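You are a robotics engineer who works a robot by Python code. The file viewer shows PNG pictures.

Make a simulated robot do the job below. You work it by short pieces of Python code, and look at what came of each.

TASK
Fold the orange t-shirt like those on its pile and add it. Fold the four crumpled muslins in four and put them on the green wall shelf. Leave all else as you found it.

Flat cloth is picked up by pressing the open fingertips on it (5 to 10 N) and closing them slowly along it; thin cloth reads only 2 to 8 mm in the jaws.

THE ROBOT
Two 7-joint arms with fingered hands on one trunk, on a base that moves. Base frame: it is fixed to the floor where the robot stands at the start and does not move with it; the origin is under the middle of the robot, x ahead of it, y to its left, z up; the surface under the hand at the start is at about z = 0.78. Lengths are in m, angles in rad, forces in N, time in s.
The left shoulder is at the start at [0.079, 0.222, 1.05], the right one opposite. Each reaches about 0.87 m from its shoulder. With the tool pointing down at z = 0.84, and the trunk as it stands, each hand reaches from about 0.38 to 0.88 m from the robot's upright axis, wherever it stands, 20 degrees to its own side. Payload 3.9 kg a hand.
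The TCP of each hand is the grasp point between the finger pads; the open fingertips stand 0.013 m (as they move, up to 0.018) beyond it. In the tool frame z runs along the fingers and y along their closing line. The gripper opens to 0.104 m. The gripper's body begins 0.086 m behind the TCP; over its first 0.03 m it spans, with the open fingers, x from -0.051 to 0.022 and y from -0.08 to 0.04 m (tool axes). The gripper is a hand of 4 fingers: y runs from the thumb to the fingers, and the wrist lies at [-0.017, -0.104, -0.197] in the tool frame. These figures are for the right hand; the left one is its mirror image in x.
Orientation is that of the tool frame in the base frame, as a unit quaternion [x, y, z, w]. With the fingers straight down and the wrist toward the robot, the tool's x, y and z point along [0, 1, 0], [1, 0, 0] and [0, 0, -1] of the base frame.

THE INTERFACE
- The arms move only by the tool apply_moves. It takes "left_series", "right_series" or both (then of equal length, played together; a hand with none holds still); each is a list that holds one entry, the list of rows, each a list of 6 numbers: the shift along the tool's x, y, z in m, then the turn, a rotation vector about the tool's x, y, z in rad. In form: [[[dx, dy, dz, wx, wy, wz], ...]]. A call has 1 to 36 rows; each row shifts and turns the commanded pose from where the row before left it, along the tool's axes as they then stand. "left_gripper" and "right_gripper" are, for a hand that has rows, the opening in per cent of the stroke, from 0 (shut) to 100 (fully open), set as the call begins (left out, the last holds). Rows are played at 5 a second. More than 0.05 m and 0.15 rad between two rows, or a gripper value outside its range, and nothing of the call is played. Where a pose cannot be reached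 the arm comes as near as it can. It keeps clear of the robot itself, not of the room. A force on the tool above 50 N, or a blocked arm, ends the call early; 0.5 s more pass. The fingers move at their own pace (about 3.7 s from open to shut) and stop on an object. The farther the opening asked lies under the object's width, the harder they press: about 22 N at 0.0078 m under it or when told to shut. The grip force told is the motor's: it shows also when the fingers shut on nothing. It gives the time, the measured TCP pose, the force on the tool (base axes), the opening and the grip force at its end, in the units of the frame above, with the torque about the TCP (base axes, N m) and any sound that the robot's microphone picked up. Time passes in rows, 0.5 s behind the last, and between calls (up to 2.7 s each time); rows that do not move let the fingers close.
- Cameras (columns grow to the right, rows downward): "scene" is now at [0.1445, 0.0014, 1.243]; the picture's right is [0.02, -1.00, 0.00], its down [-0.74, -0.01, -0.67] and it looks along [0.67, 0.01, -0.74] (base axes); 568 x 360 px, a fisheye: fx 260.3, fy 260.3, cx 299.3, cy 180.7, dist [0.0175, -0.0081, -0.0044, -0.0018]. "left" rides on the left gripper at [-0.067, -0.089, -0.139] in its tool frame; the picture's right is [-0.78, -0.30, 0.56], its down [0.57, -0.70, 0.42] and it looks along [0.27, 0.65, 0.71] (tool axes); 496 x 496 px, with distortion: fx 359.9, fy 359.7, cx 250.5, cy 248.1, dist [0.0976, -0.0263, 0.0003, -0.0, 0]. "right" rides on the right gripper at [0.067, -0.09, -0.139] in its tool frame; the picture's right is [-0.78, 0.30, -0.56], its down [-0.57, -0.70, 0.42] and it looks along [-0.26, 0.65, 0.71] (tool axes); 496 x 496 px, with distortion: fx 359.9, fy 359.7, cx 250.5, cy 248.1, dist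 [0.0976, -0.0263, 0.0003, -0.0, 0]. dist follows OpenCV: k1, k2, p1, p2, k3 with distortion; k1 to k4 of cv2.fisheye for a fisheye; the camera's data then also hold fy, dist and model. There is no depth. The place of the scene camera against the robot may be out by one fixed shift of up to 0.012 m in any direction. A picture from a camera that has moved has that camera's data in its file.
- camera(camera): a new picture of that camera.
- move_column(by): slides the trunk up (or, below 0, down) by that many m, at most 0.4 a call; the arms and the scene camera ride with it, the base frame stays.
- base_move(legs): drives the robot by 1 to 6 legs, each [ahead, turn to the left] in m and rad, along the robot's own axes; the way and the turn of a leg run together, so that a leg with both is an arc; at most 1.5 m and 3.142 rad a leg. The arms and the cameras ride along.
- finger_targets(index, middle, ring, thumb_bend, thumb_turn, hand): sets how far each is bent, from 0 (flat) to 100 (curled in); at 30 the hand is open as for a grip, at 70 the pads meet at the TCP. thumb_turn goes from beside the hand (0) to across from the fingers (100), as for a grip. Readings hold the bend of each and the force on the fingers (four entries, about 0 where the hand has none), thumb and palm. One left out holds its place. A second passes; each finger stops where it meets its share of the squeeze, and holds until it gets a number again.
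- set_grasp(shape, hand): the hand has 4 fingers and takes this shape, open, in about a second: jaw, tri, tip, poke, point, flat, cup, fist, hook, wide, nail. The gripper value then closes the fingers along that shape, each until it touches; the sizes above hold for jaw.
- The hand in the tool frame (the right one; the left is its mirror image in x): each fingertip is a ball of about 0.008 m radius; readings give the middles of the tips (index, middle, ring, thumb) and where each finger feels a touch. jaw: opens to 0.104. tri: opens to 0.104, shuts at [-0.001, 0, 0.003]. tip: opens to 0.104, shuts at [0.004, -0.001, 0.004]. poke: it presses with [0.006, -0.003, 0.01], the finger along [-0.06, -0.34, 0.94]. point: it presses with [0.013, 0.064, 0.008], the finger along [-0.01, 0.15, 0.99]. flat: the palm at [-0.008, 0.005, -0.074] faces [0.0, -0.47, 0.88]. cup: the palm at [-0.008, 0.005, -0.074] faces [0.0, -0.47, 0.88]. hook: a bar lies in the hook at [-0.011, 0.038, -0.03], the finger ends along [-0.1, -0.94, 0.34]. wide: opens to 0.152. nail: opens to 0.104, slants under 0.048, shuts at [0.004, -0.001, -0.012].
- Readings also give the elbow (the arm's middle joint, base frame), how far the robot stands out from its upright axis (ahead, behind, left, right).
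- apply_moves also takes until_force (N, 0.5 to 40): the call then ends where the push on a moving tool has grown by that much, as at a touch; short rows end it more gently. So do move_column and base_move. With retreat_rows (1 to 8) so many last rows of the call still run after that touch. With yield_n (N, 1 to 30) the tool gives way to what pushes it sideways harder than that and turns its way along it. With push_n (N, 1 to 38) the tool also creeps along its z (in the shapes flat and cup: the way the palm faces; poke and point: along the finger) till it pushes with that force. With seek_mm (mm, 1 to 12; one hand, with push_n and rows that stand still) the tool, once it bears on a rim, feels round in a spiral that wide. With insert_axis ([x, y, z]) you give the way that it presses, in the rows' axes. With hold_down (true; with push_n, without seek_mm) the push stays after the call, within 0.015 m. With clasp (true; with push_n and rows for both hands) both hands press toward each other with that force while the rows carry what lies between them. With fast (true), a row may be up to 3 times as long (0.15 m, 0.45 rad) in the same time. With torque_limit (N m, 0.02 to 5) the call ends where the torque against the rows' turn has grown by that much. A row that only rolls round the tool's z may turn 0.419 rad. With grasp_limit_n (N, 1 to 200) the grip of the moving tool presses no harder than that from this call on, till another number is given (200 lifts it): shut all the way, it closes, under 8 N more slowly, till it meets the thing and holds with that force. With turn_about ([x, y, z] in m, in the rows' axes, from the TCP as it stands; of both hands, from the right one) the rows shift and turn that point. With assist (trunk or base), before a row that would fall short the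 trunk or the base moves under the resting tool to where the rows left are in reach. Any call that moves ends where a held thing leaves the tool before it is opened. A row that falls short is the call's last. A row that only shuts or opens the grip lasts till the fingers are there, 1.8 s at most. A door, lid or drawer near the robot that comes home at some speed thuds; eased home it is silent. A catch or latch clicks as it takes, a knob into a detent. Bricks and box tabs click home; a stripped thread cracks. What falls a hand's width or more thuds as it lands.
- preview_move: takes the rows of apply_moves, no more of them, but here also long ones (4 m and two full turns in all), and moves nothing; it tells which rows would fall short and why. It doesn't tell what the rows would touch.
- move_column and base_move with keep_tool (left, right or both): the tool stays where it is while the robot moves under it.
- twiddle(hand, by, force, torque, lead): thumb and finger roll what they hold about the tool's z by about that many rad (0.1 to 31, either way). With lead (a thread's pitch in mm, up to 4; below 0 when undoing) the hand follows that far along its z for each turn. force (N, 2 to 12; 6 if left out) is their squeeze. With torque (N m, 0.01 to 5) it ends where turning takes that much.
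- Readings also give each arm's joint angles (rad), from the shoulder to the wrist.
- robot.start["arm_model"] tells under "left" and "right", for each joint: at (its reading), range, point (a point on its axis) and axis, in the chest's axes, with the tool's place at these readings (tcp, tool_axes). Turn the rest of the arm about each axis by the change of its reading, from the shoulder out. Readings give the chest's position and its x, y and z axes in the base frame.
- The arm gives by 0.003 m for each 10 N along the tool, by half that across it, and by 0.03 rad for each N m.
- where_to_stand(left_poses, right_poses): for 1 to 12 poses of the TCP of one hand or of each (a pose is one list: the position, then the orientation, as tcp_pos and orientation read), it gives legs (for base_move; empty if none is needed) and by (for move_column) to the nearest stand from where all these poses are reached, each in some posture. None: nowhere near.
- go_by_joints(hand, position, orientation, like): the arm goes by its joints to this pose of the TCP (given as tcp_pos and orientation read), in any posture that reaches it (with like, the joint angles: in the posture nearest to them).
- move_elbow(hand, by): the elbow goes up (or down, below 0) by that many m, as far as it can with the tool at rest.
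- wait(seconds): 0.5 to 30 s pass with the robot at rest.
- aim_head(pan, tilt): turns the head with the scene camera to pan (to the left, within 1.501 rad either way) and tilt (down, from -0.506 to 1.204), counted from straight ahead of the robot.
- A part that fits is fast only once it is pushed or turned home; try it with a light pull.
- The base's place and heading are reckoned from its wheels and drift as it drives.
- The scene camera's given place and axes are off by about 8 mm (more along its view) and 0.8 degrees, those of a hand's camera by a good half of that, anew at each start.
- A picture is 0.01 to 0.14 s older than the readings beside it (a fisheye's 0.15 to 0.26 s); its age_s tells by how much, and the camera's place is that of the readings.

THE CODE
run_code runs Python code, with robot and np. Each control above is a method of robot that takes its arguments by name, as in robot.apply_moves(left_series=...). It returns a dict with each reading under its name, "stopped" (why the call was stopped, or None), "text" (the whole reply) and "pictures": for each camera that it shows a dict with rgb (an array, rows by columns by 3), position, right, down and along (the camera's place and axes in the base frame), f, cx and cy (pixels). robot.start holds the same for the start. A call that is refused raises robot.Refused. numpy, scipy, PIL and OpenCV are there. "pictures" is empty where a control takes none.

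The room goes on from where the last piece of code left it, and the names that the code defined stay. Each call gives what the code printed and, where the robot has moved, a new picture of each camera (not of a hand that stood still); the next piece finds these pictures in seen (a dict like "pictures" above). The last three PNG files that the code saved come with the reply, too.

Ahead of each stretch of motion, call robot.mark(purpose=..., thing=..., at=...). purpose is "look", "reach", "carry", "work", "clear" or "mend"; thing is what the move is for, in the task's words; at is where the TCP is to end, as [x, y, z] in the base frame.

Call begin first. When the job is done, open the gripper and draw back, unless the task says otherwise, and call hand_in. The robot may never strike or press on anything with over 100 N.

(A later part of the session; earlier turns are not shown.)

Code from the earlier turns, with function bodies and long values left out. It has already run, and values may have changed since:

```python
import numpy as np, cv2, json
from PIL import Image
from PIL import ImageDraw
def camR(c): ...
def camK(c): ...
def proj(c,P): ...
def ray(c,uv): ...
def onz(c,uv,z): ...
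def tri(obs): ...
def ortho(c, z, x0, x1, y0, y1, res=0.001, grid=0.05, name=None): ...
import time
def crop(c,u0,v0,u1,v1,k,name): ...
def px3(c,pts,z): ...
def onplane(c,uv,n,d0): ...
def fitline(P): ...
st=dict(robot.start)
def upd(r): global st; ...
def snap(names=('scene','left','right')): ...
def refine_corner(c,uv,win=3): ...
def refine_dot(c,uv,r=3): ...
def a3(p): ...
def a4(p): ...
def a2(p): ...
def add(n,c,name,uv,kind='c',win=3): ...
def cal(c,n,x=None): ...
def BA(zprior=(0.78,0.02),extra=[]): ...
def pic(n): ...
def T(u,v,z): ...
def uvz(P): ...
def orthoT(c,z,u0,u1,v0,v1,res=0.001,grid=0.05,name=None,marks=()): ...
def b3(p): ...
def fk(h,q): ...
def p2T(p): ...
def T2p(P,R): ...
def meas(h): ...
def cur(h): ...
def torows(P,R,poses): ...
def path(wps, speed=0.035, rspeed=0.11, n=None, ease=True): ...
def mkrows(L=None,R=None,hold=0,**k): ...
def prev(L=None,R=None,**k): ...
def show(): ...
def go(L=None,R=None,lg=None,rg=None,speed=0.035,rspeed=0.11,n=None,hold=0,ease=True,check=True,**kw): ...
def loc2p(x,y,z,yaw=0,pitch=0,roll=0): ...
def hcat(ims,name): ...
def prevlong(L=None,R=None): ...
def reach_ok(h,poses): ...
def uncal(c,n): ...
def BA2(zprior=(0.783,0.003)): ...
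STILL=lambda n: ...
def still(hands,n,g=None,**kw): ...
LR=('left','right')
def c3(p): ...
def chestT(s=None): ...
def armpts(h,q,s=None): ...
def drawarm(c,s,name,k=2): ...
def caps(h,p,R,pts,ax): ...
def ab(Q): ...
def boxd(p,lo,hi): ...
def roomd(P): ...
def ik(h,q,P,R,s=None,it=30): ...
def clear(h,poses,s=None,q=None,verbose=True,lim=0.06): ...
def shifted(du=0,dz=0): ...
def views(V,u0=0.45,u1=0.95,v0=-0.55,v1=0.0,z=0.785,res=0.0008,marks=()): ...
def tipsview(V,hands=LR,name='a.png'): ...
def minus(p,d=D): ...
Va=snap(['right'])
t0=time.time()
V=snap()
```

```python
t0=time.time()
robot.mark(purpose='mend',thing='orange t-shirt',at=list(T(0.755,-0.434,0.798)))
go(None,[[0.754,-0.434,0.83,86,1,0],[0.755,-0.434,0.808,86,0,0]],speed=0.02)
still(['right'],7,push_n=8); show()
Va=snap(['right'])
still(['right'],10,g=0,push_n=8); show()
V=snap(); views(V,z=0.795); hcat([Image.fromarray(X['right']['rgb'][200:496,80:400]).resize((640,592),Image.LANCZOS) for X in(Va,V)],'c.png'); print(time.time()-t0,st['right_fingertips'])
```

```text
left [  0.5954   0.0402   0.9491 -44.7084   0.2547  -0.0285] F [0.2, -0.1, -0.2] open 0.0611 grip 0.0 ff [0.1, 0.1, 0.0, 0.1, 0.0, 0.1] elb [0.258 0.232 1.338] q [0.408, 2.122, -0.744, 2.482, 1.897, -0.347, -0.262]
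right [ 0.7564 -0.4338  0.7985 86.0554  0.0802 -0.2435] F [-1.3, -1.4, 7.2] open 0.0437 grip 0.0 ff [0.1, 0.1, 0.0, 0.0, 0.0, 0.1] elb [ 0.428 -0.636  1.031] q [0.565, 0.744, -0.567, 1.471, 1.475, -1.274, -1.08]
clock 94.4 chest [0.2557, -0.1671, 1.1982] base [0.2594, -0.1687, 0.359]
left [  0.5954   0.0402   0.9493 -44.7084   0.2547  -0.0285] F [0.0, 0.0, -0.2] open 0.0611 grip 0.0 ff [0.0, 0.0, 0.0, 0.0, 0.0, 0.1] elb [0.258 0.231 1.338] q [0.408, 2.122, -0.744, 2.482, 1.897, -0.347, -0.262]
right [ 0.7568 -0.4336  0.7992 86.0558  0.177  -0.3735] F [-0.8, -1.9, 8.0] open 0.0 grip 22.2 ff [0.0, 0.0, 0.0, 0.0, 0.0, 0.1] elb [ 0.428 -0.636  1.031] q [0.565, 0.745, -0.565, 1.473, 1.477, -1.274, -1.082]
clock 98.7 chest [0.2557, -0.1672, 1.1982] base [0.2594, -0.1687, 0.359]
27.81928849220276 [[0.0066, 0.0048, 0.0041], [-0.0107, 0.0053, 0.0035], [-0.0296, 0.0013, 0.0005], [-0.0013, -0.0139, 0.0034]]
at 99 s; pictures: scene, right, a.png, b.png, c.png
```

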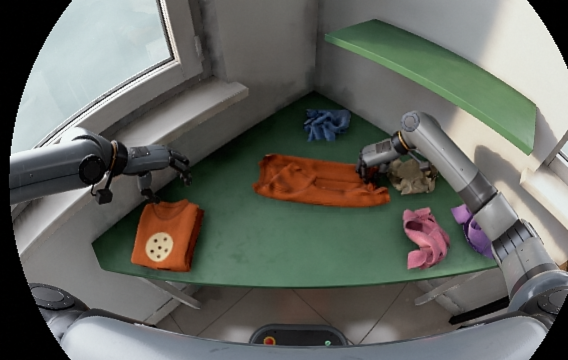

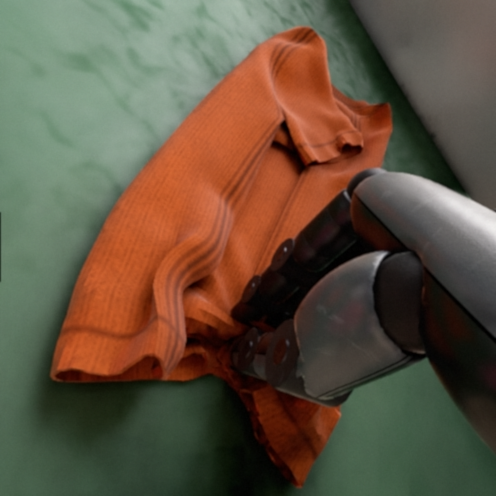

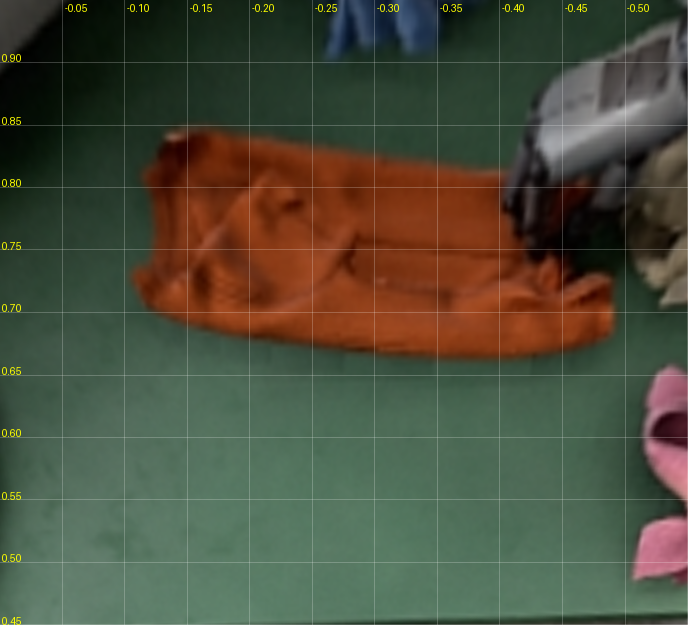

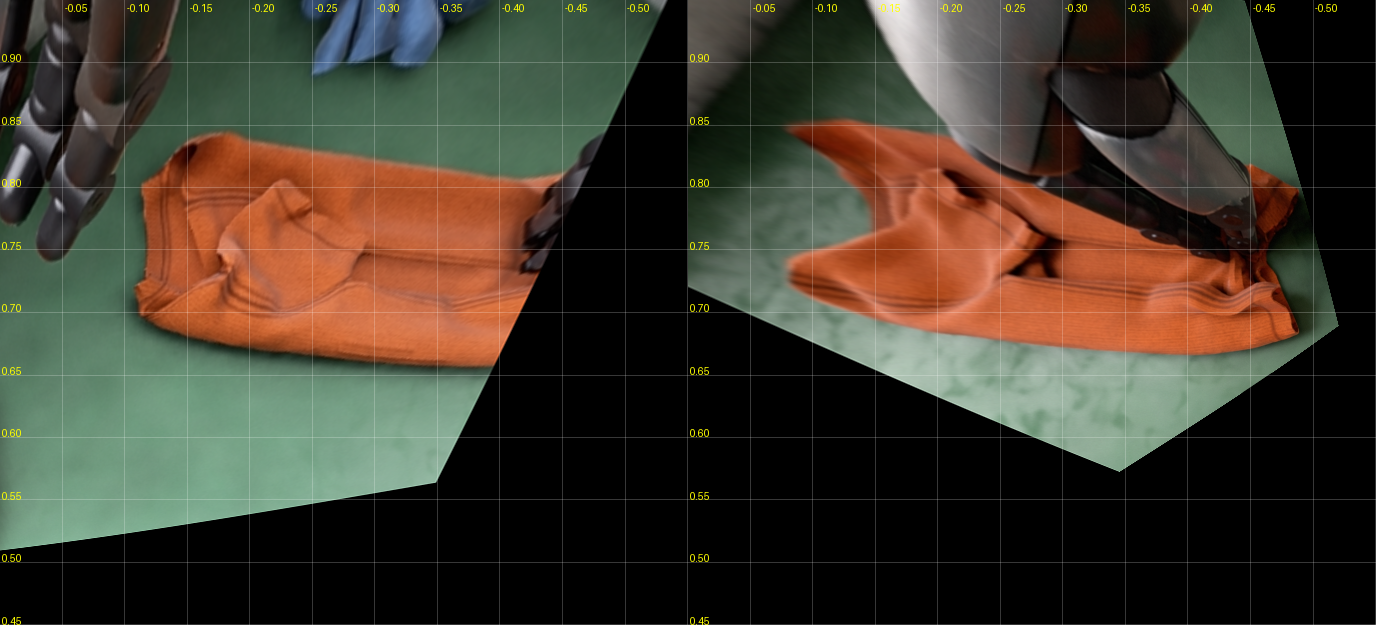

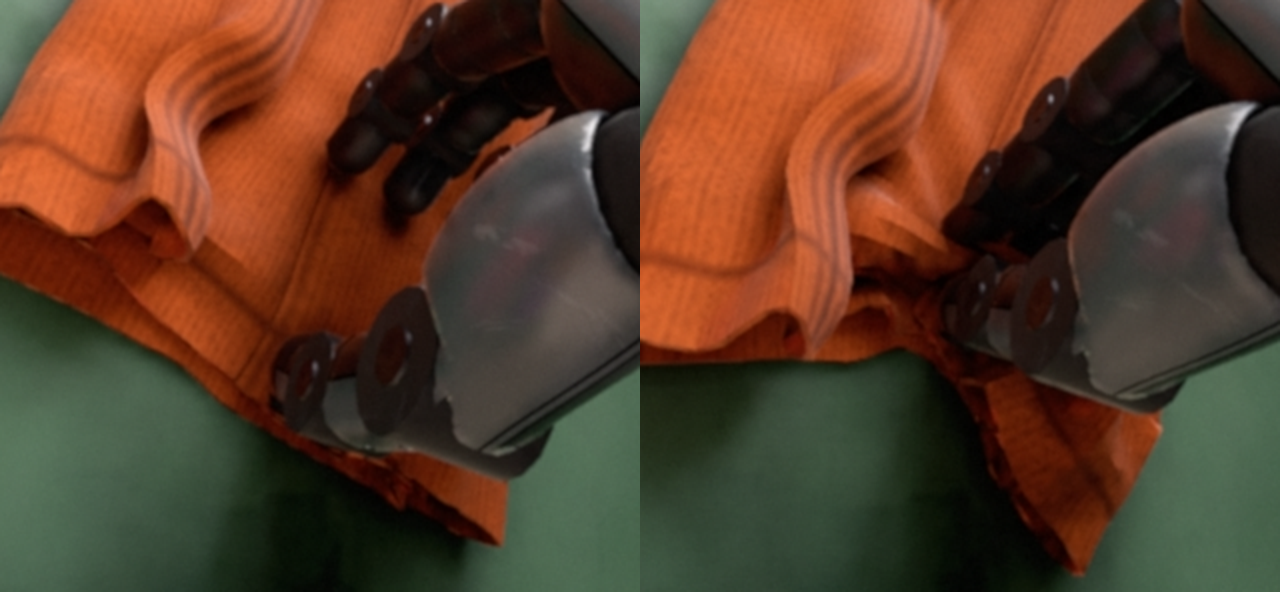

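```python
t0=time.time()
robot.mark(purpose='work',thing='orange t-shirt',at=list(T(0.777,-0.203,0.838)))
Rw=[[0.757,-0.42,0.838,86,14,0],[0.761,-0.365,0.87,86,19,0],[0.767,-0.30,0.885,86,10,0],[0.773,-0.245,0.87,86,-6,0],[0.777,-0.203,0.842,86,-18,0]]
o=prev(None,Rw,speed=0.018); q,c=clear('right',o['right'])
assert c>0.015
go(None,Rw,speed=0.018); show()
V=snap(); views(V,z=0.80); crop(V['scene'],220,120,400,230,6,'c.png'); print(time.time()-t0)
```

```text
18 rows: ['every row is in reach']
right ikerr 0.000 {'shelf': (0.015, 'wrist', 9), 'backwall': (0.054, 'wrist', 2), 'bracket': (0.041, 'forearm', 2)}
Traceback (most recent call last):
  File "code40", line 5, in <module>
    assert c>0.015
           ^^^^^^^
AssertionError
at 99 s; pictures: scene
```

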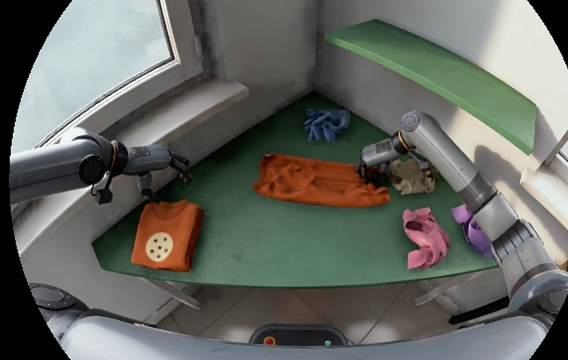

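```python
t0=time.time()
Rw=[[0.757,-0.42,0.838,85,14,-4],[0.761,-0.365,0.868,83,22,-8],[0.767,-0.30,0.882,82,16,-9],[0.773,-0.245,0.868,83,-2,-7],[0.777,-0.203,0.842,85,-18,-2]]
o=prev(None,Rw,speed=0.018); q,c=clear('right',o['right'])
assert c>0.025
go(None,Rw,speed=0.018); show()
V=snap(); views(V,z=0.80); crop(V['scene'],220,120,400,230,6,'c.png'); print(time.time()-t0)
```

```text
18 rows: ['every row is in reach']
right ikerr 0.000 {'shelf': (0.041, 'wrist', 8), 'bracket': (0.041, 'forearm', 2)}
left [  0.5965   0.0402   0.9487 -44.7085   0.1585   0.0338] F [-0.2, 0.0, 0.1] open 0.0611 grip 0.1 ff [0.0, 0.0, 0.1, 0.1, 0.0, 0.0] elb [0.258 0.231 1.339] q [0.408, 2.122, -0.744, 2.482, 1.897, -0.347, -0.262]
right [  0.7761  -0.2031   0.838   85.2667 -18.0215  -1.797 ] F [0.4, -0.1, -0.3] open 0.0 grip 21.6 ff [0.1, 0.0, 0.0, 0.0, 0.0, 0.0] elb [ 0.521 -0.478  1.063] q [1.0, 0.274, -0.941, 1.237, 1.098, -1.33, -0.539]
clock 102.8 chest [0.257, -0.1669, 1.1982] base [0.2594, -0.1687, 0.359]
25.02659845352173
at 103 s; pictures: scene, right, a.png, b.png, c.png
```

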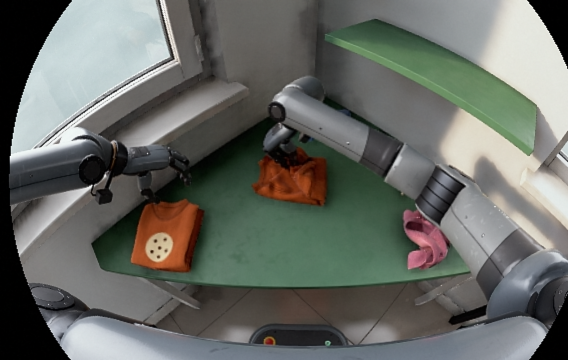

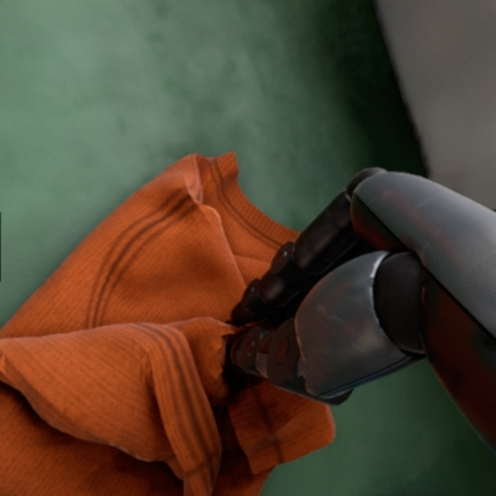

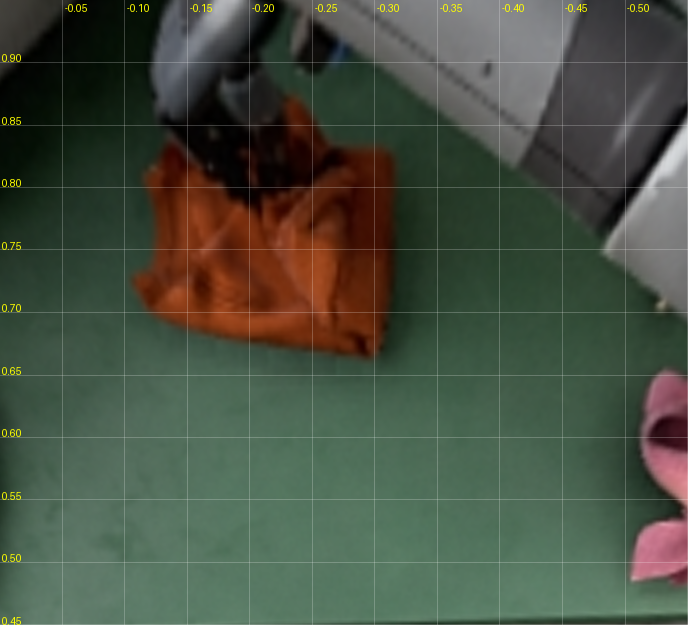

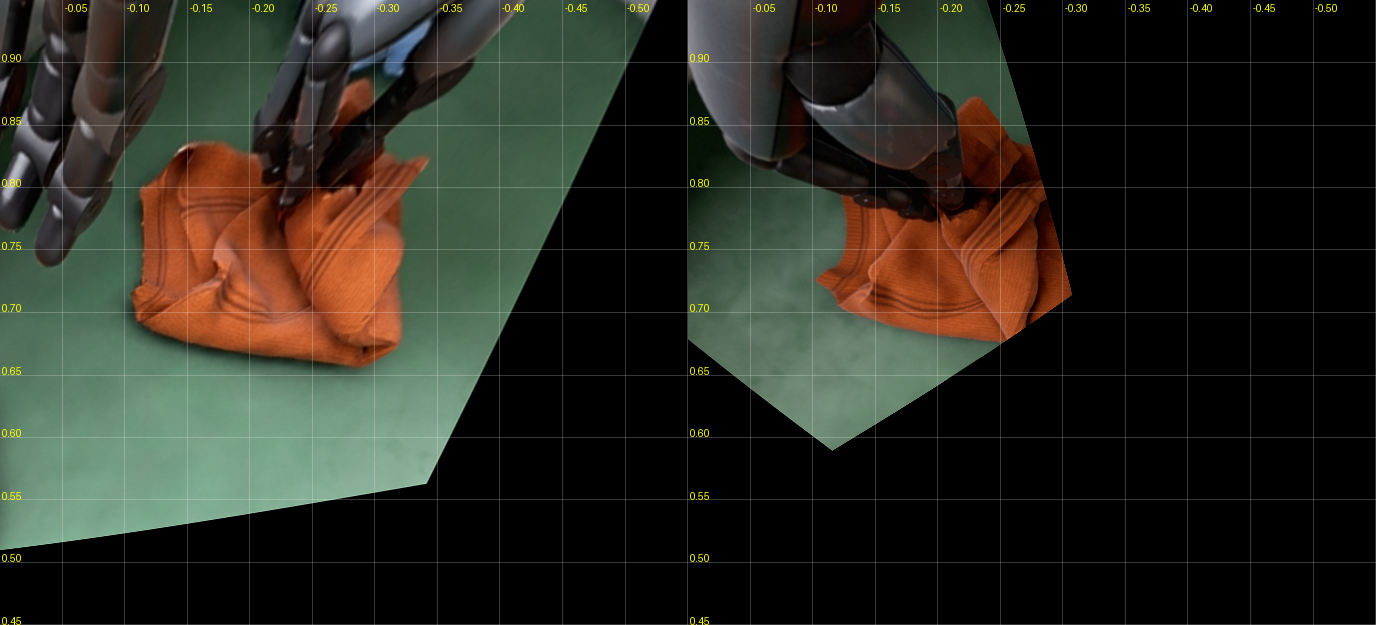

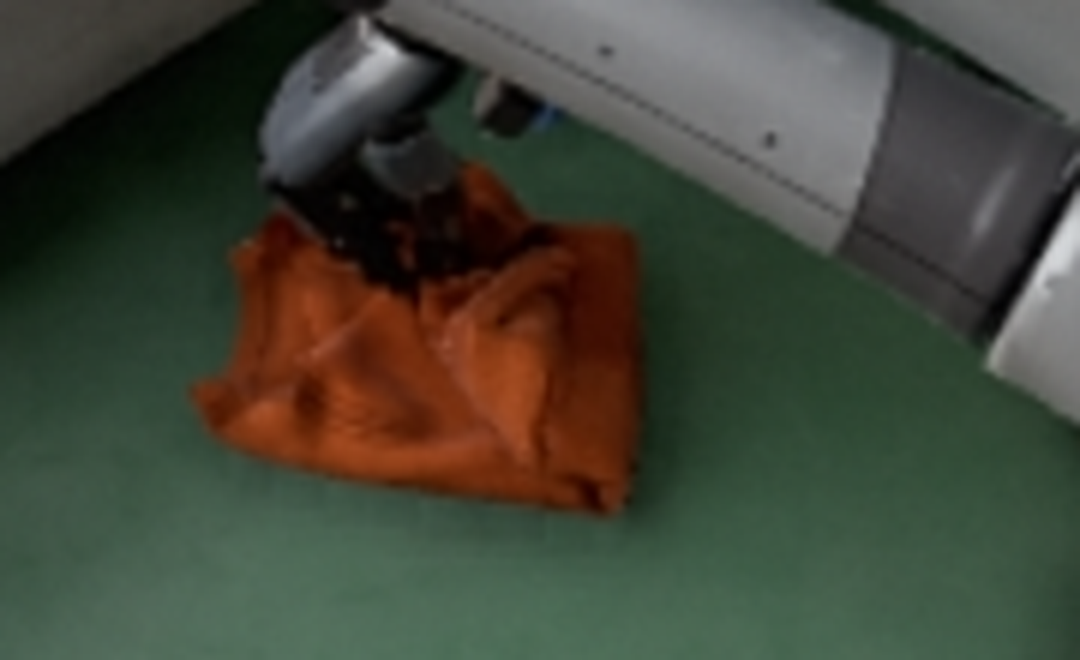

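```python
def zoom(c,u0,v0,u1,v1,k,marks=(),step=20):
    I=Image.fromarray(c['rgb'][v0:v1,u0:u1]).resize((int((u1-u0)*k),int((v1-v0)*k)),Image.LANCZOS); d=ImageDraw.Draw(I,'RGBA')
    for u in range((u0//step+1)*step,u1,step): x=(u-u0+.5)*k; d.line([(x,0),(x,6)],fill=(255,255,0,255)); d.text((x-8,7),str(u),fill=(255,255,0,255))
    for v in range((v0//step+1)*step,v1,step): y=(v-v0+.5)*k; d.line([(0,y),(6,y)],fill=(255,255,0,255)); d.text((8,y-5),str(v),fill=(255,255,0,255))
    for u in range((u0//step+1)*step,u1,step):
        for v in range((v0//step+1)*step,v1,step):
            x=(u-u0+.5)*k;y=(v-v0+.5)*k; d.line([(x-2,y),(x+2,y)],fill=(255,255,255,150)); d.line([(x,y-2),(x,y+2)],fill=(255,255,255,150))
    for m in marks:
        q=(proj(c,T(*m[:3]))-[u0,v0]+.5)*k; d.ellipse([q[0]-4,q[1]-4,q[0]+4,q[1]+4],outline=(0,255,255,255))
    return I
zoom(V['left'],190,40,390,240,5).save('a.png'); zoom(V['right'],0,130,360,496,2.6).save('b.png'); zoom(V['scene'],240,135,340,215,9,step=10).save('c.png')
```

```text
at 103 s; pictures: a.png, b.png, c.png
```

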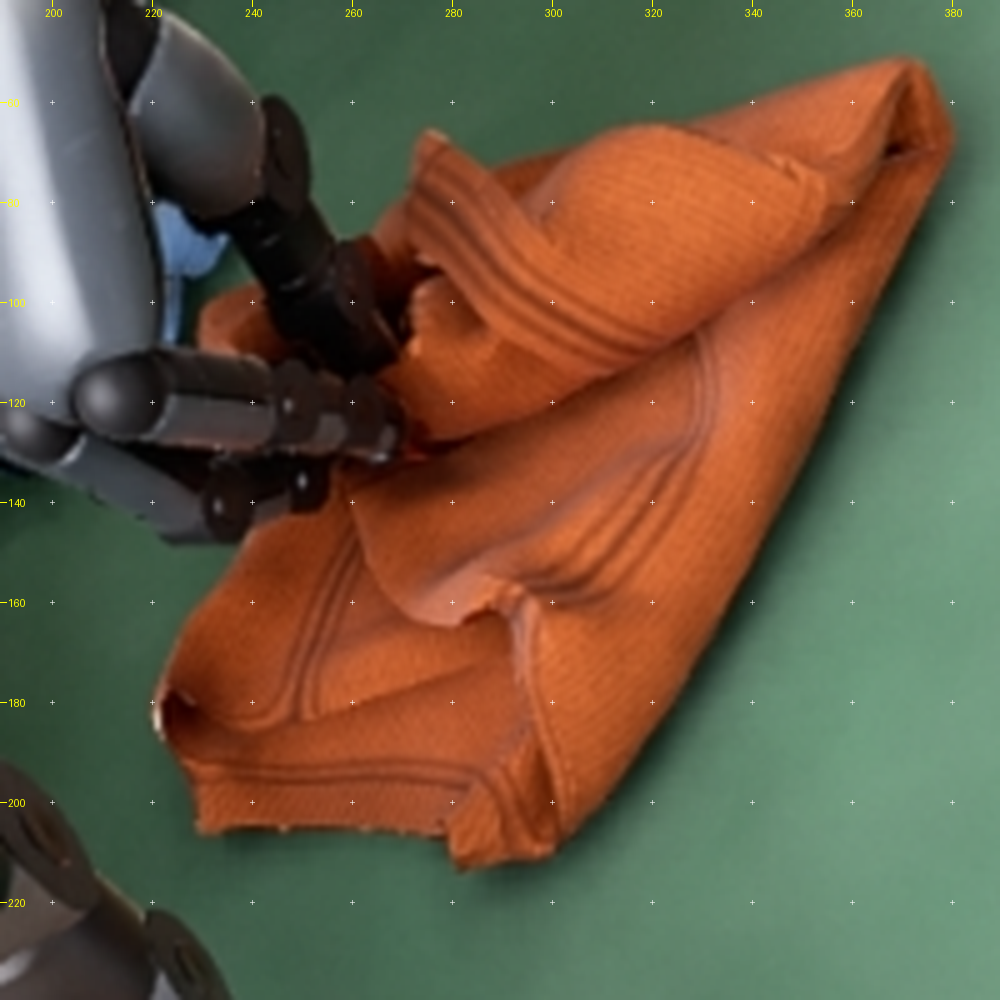

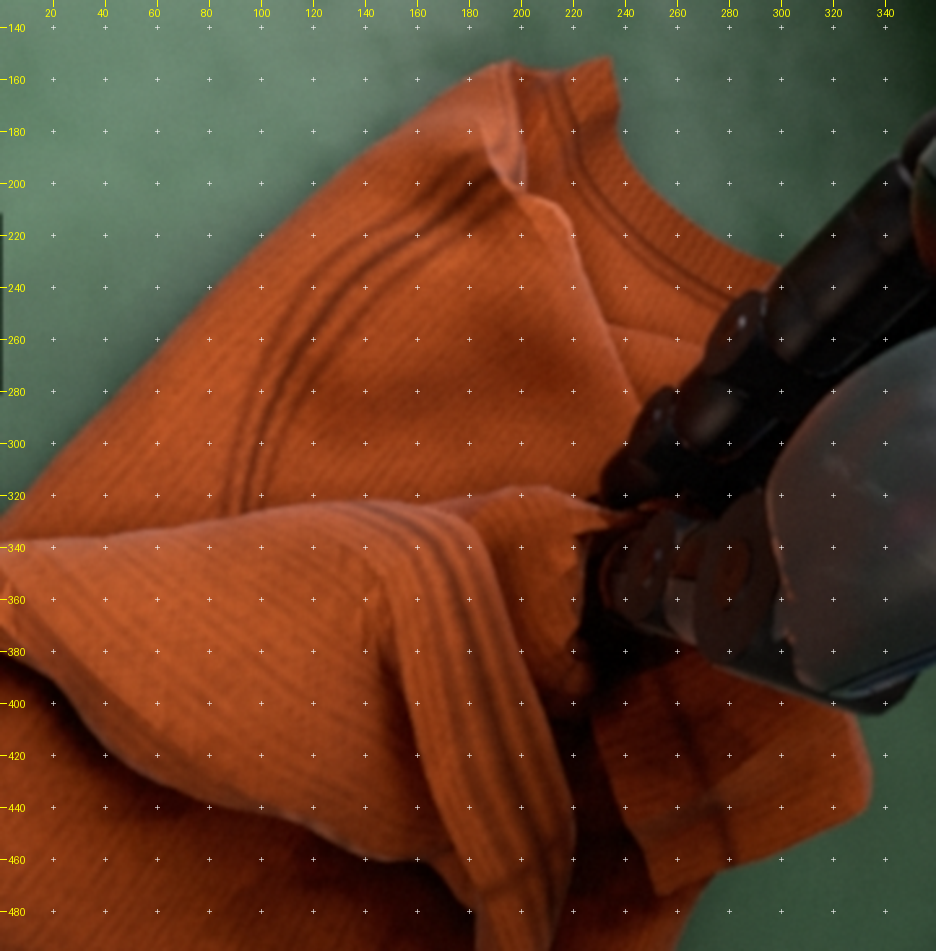

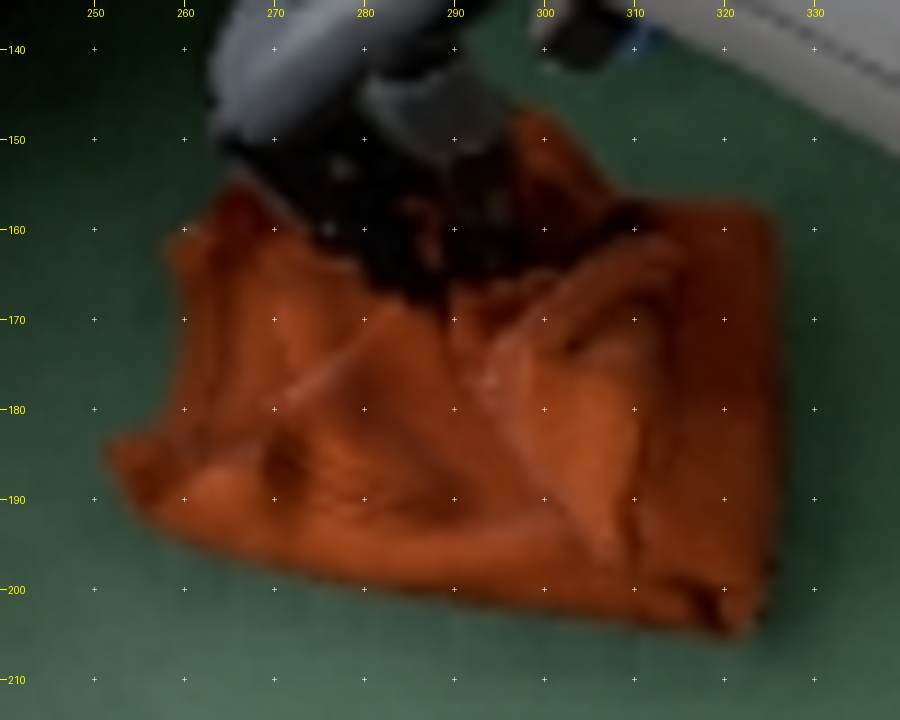

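```python
t0=time.time()
P,e=tri([(V['left'],np.array([275,66.])),(V['scene'],np.array([313,161.]))]); print('tail tip',uvz(P),e)
go(None,[[0.777,-0.18,0.832,85,-20,-2]],speed=0.012)
robot.mark(purpose='clear',thing='orange t-shirt',at=list(T(0.66,-0.42,0.90)))
Rw=[[0.776,-0.163,0.829,85,-16,-2],[0.772,-0.13,0.83,85,-10,-2],[0.765,-0.118,0.875,82,-5,-2]]
o=prev(None,Rw,n=14); q,c=clear('right',o['right'])
go(None,Rw,rg=38,n=14,ease=False)
Rw=[[0.72,-0.22,0.905,65,5,0],[0.66,-0.42,0.90,40,10,0]]
o=prev(None,Rw); q,c=clear('right',o['right']); assert c>0.02
go(None,Rw); show()
V=snap(); views(V,z=0.80,u0=0.6,u1=0.9,v0=-0.4,v1=-0.05,res=0.0005); zoom(V['left'],190,40,390,240,4).save('c.png'); print(time.time()-t0)
```

```text
tail tip [ 0.767  -0.2744  0.8513] [array([-3. , -0.6]), array([0.2, 1.3])]
14 rows: ['every row is in reach']
right ikerr 0.000 {}
12 rows: ['every row is in reach']
right ikerr 0.000 {'shelf': (0.031, 'wrist', 11)}
left [  0.5965   0.0401   0.9488 -44.7084   0.2547  -0.0285] F [0.0, -0.1, 0.1] open 0.0611 grip 0.0 ff [0.0, 0.1, 0.0, 0.0, 0.0, 0.1] elb [0.258 0.231 1.338] q [0.41, 2.122, -0.744, 2.482, 1.899, -0.349, -0.264]
right [ 0.6587 -0.4193  0.8987 39.9015 10.3519  0.3501] F [0.0, -0.2, -0.3] open 0.039 grip 0.0 ff [0.1, 0.0, 0.1, 0.1, 0.1, 0.1] elb [ 0.263 -0.69   1.009] q [-0.068, 0.895, -0.293, 2.353, 0.801, -0.984, 0.068]
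clock 110.3 chest [0.2569, -0.1671, 1.1981] base [0.2594, -0.1687, 0.359]
20.528642654418945
at 110 s; pictures: scene, right, a.png, b.png, c.png
```

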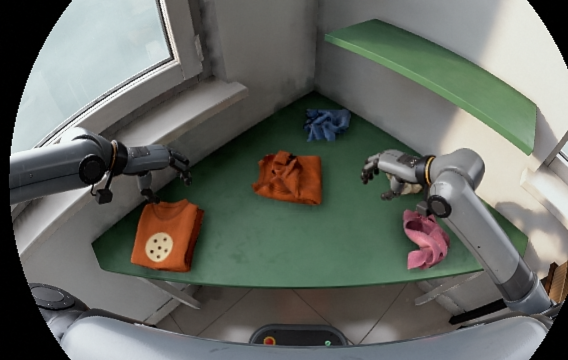

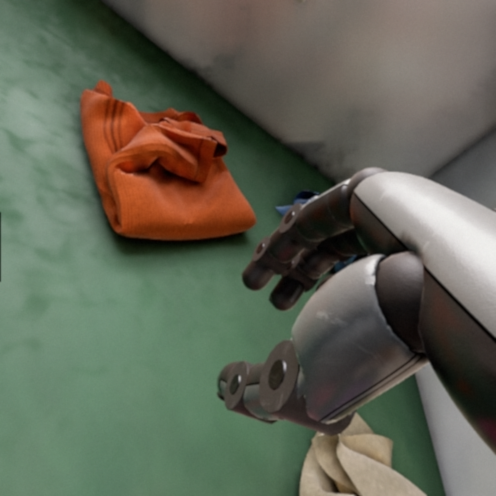

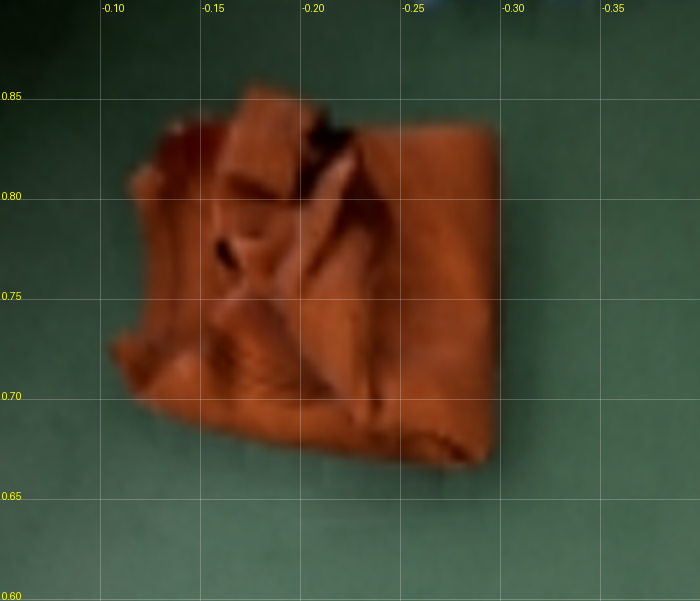

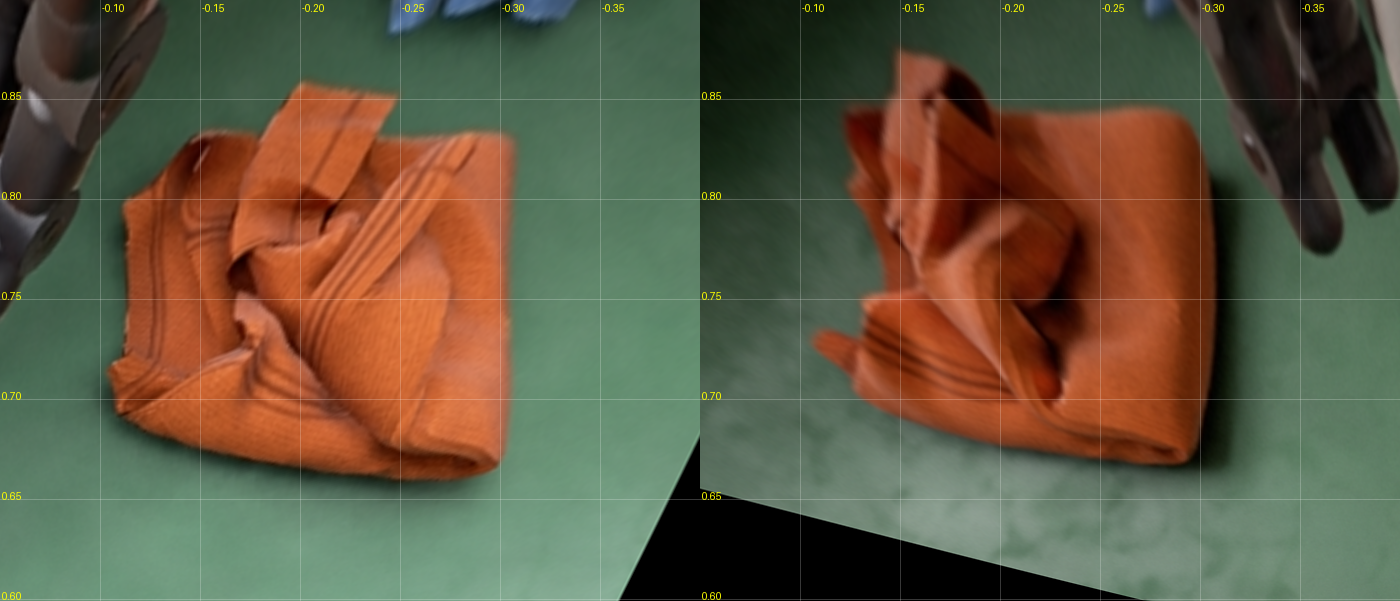

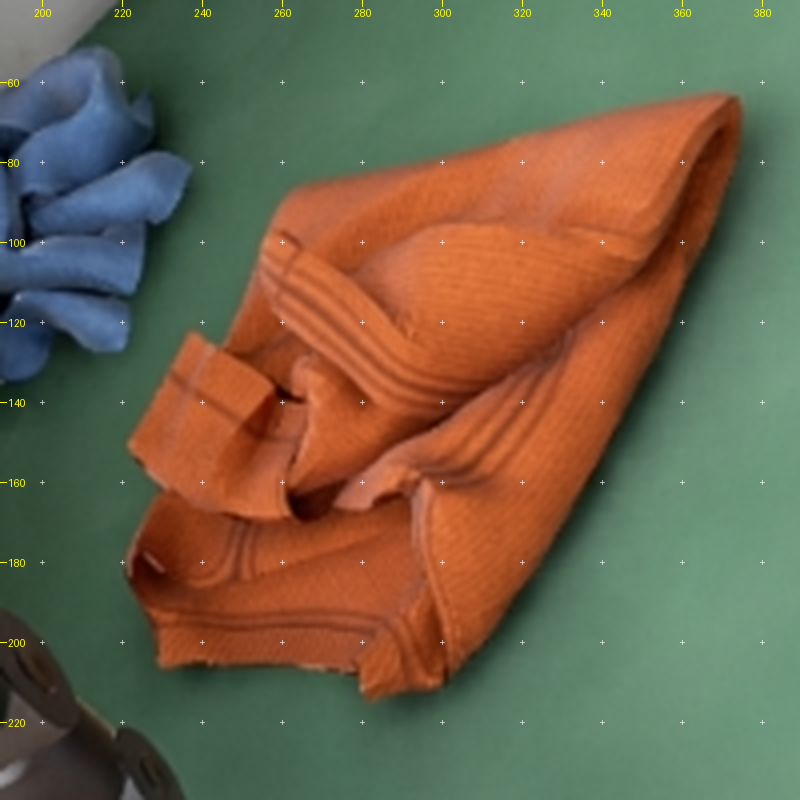

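```python
t0=time.time()
robot.mark(purpose='reach',thing='orange t-shirt',at=list(T(0.747,-0.289,0.799)))
Lw=[[0.68,-0.16,0.93,-70,-4,0],[0.742,-0.28,0.87,-88,-13,0],[0.747,-0.289,0.812,-90,-15,0]]
c0=cur('right'); Re=np.array([0.61,-0.47,0.89,35,12,0]); Rw=[c0+(Re-c0)*f for f in(0.6,1,1)]
o=prev(Lw,Rw)
for h in LR: q,c=clear(h,o[h]); assert c>0.01
go(Lw,Rw,lg=45); show()
r=go([[0.747,-0.289,0.794,-90,-15,0]],None,n=5,ease=False,until_force=3); show()
V=snap(); hcat([zoom(V['left'],100,150,420,480,2),zoom(V['right'],40,40,300,260,3)],'a.png'); print(time.time()-t0)
```

```text
15 rows: ['every row is in reach']
left ikerr 0.000 {}
right ikerr 0.000 {'shelf': (0.033, 'wrist', 0)}
left [  0.7464  -0.2889   0.8114 -89.8006 -14.8157   0.1522] F [-0.3, 0.3, 0.3] open 0.0465 grip 0.0 ff [0.0, 0.0, 0.0, 0.0, 0.0, 0.0] elb [0.527 0.018 1.085] q [1.061, 0.415, -1.178, 1.349, 1.332, -1.134, -0.536]
right [ 0.6108 -0.4699  0.8898 35.1089 11.9479 -0.1633] F [0.3, -0.3, -0.3] open 0.039 grip 0.0 ff [0.0, 0.1, 0.1, 0.0, 0.0, 0.0] elb [ 0.179 -0.697  1.031] q [-0.403, 0.925, -0.099, 2.47, 0.789, -0.862, 0.016]
clock 113.8 chest [0.2569, -0.167, 1.1992] base [0.2594, -0.1687, 0.359]
STOPPED: stopped in row 5 (left hand): the force on the tool changed by as much as was asked; the commanded pose now lies on the row's line, as far along as the tool got
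left [  0.7466  -0.2891   0.8011 -90.0624 -15.0505   0.0456] F [0.0, -0.2, 1.0] open 0.0465 grip 0.1 ff [0.9, 0.0, 0.0, 0.1, 0.0, 0.0] elb [0.527 0.014 1.081] q [1.052, 0.4, -1.185, 1.321, 1.326, -1.126, -0.555]
right [ 0.6107 -0.4701  0.8897 34.9975 11.9446 -0.1516] F [0.1, -0.1, 0.0] open 0.039 grip 0.0 ff [0.0, 0.0, 0.1, 0.0, 0.0, 0.1] elb [ 0.179 -0.697  1.031] q [-0.405, 0.925, -0.099, 2.47, 0.789, -0.862, 0.016]
clock 115.2 chest [0.2568, -0.1672, 1.1992] base [0.2594, -0.1687, 0.359]
10.548531293869019
at 115 s; pictures: scene, right, left, a.png
```

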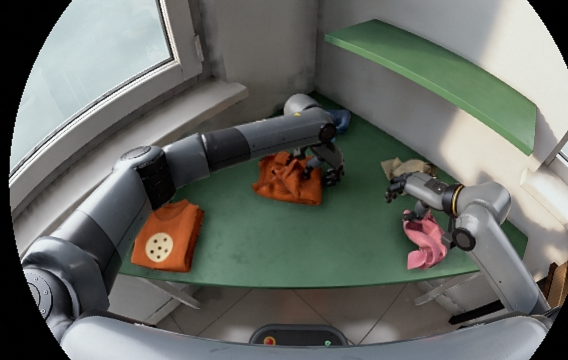

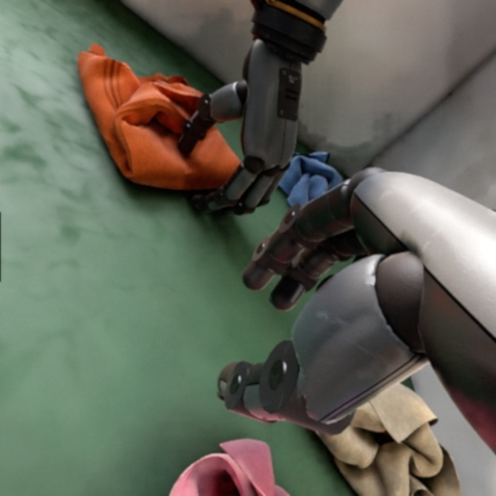

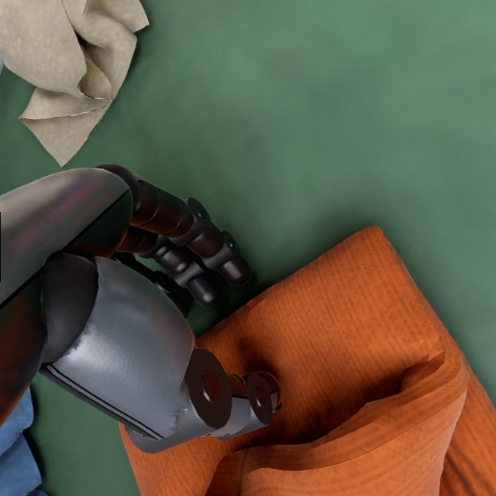

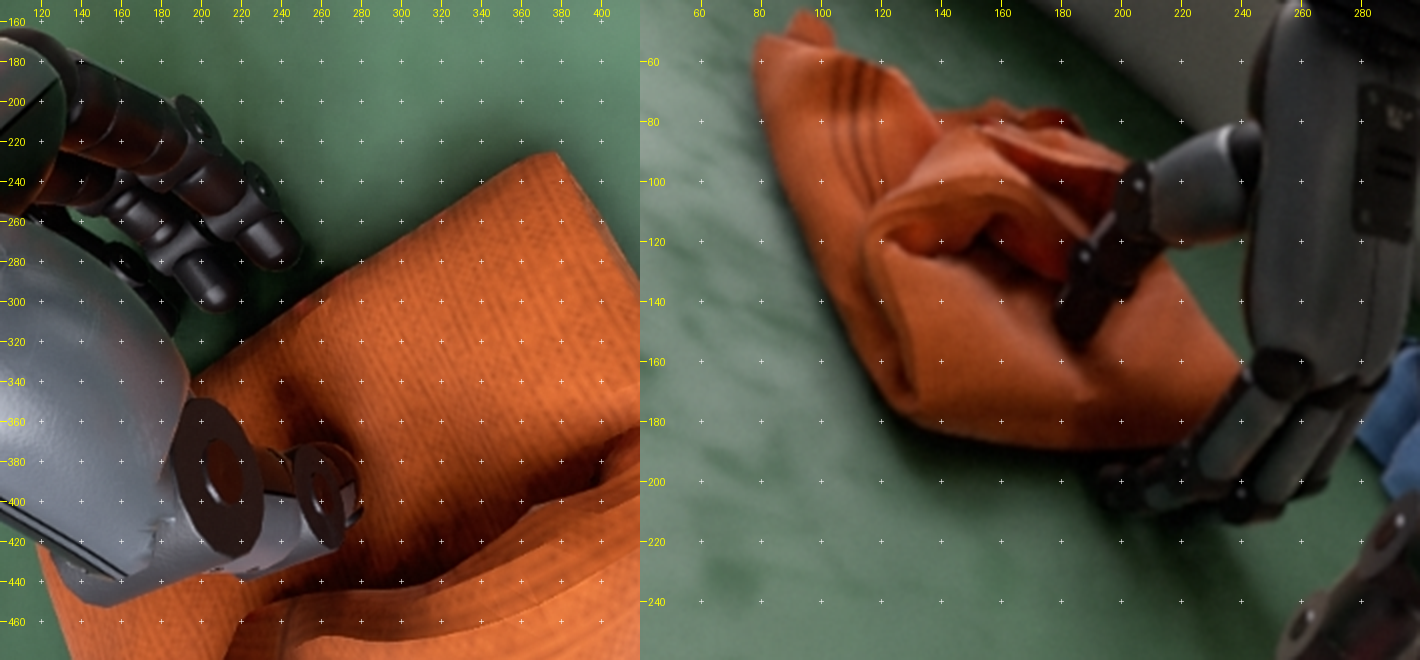

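```python
t0=time.time()
robot.mark(purpose='carry',thing='orange t-shirt',at=list(T(0.47,0.107,0.85)))
r=go([[0.747,-0.289,0.7965,-90,-15,0]],None,lg=0,n=9,ease=False,hold=2); show(); print(st['left_fingertips'])
V=snap(); hcat([zoom(V['left'],100,150,420,480,2),zoom(V['right'],40,40,300,260,3)],'a.png'); print(time.time()-t0)
```

```text
left [  0.7473  -0.2891   0.7971 -90.139  -15.1596   0.1699] F [0.0, -0.3, 1.6] open 0.0 grip 22.2 ff [0.0, 0.0, 0.1, 0.1, 0.1, 0.1] elb [0.526 0.012 1.08 ] q [1.051, 0.393, -1.189, 1.307, 1.323, -1.119, -0.56]
right [ 0.6108 -0.4701  0.8898 35.0972 11.9144 -0.0519] F [0.0, -0.3, 0.2] open 0.039 grip 0.1 ff [0.1, 0.0, 0.0, 0.0, 0.2, 0.0] elb [ 0.179 -0.697  1.032] q [-0.403, 0.925, -0.099, 2.47, 0.789, -0.862, 0.016]
clock 119.7 chest [0.2568, -0.1672, 1.1992] base [0.2594, -0.1687, 0.359]
[[-0.0069, 0.0033, 0.0044], [0.0112, 0.0032, 0.0039], [0.0287, -0.0001, 0.0008], [0.0, -0.0127, 0.0033]]
21.79895305633545
at 120 s; pictures: scene, left, a.png
```

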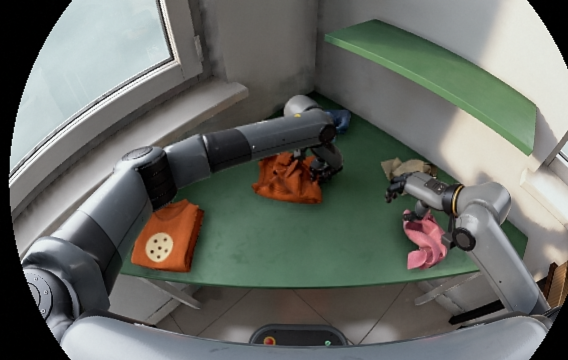

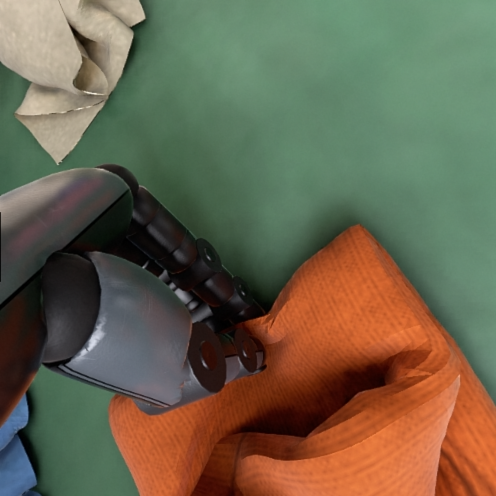

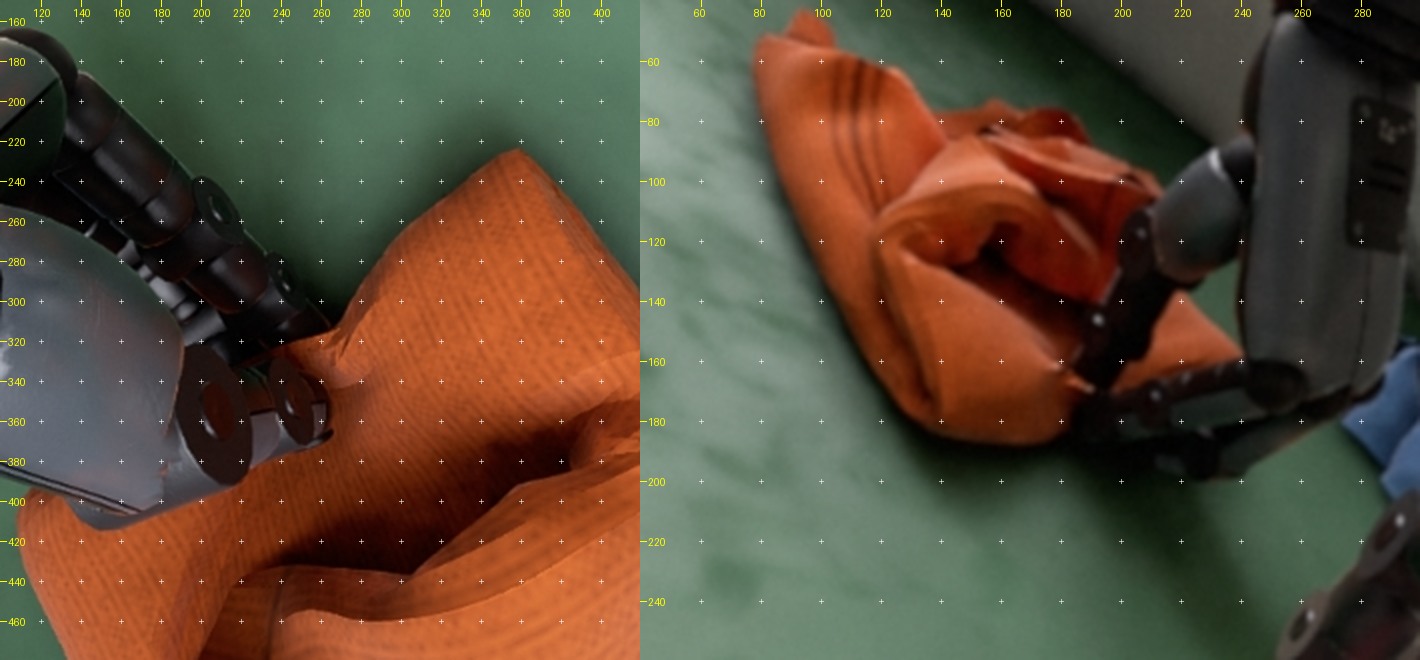

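```python
t0=time.time()
Lw=[[0.747,-0.285,0.85,-90,-10,0],[0.74,-0.25,0.94,-85,0,0],[0.71,-0.20,1.04,-70,8,0]]
o=prev(Lw,None,speed=0.025); q,c=clear('left',o['left'])
go(Lw,None,speed=0.025); show()
V=snap(); hcat([zoom(V['scene'],200,60,400,240,4),zoom(V['right'],0,0,300,300,2.4)],'a.png'); print(time.time()-t0)
```

```text
13 rows: ['every row is in reach']
left ikerr 0.000 {}
left [  0.7103  -0.1993   1.0392 -69.7804   7.866   -0.2371] F [0.2, 0.1, -0.4] open 0.0 grip 22.3 ff [0.1, 0.1, 0.0, 0.0, 0.0, 0.0] elb [0.454 0.184 1.133] q [0.857, 1.028, -0.674, 2.103, 1.504, -1.079, -0.117]
right [ 0.6108 -0.47    0.8898 35.0972 11.9144 -0.0519] F [0.0, -0.2, 0.0] open 0.039 grip 0.1 ff [0.0, 0.0, 0.0, 0.1, 0.1, 0.0] elb [ 0.178 -0.697  1.032] q [-0.405, 0.925, -0.101, 2.468, 0.789, -0.86, 0.014]
clock 122.7 chest [0.2568, -0.167, 1.2] base [0.2594, -0.1687, 0.359]
17.314197301864624
at 123 s; pictures: scene, left, a.png
```

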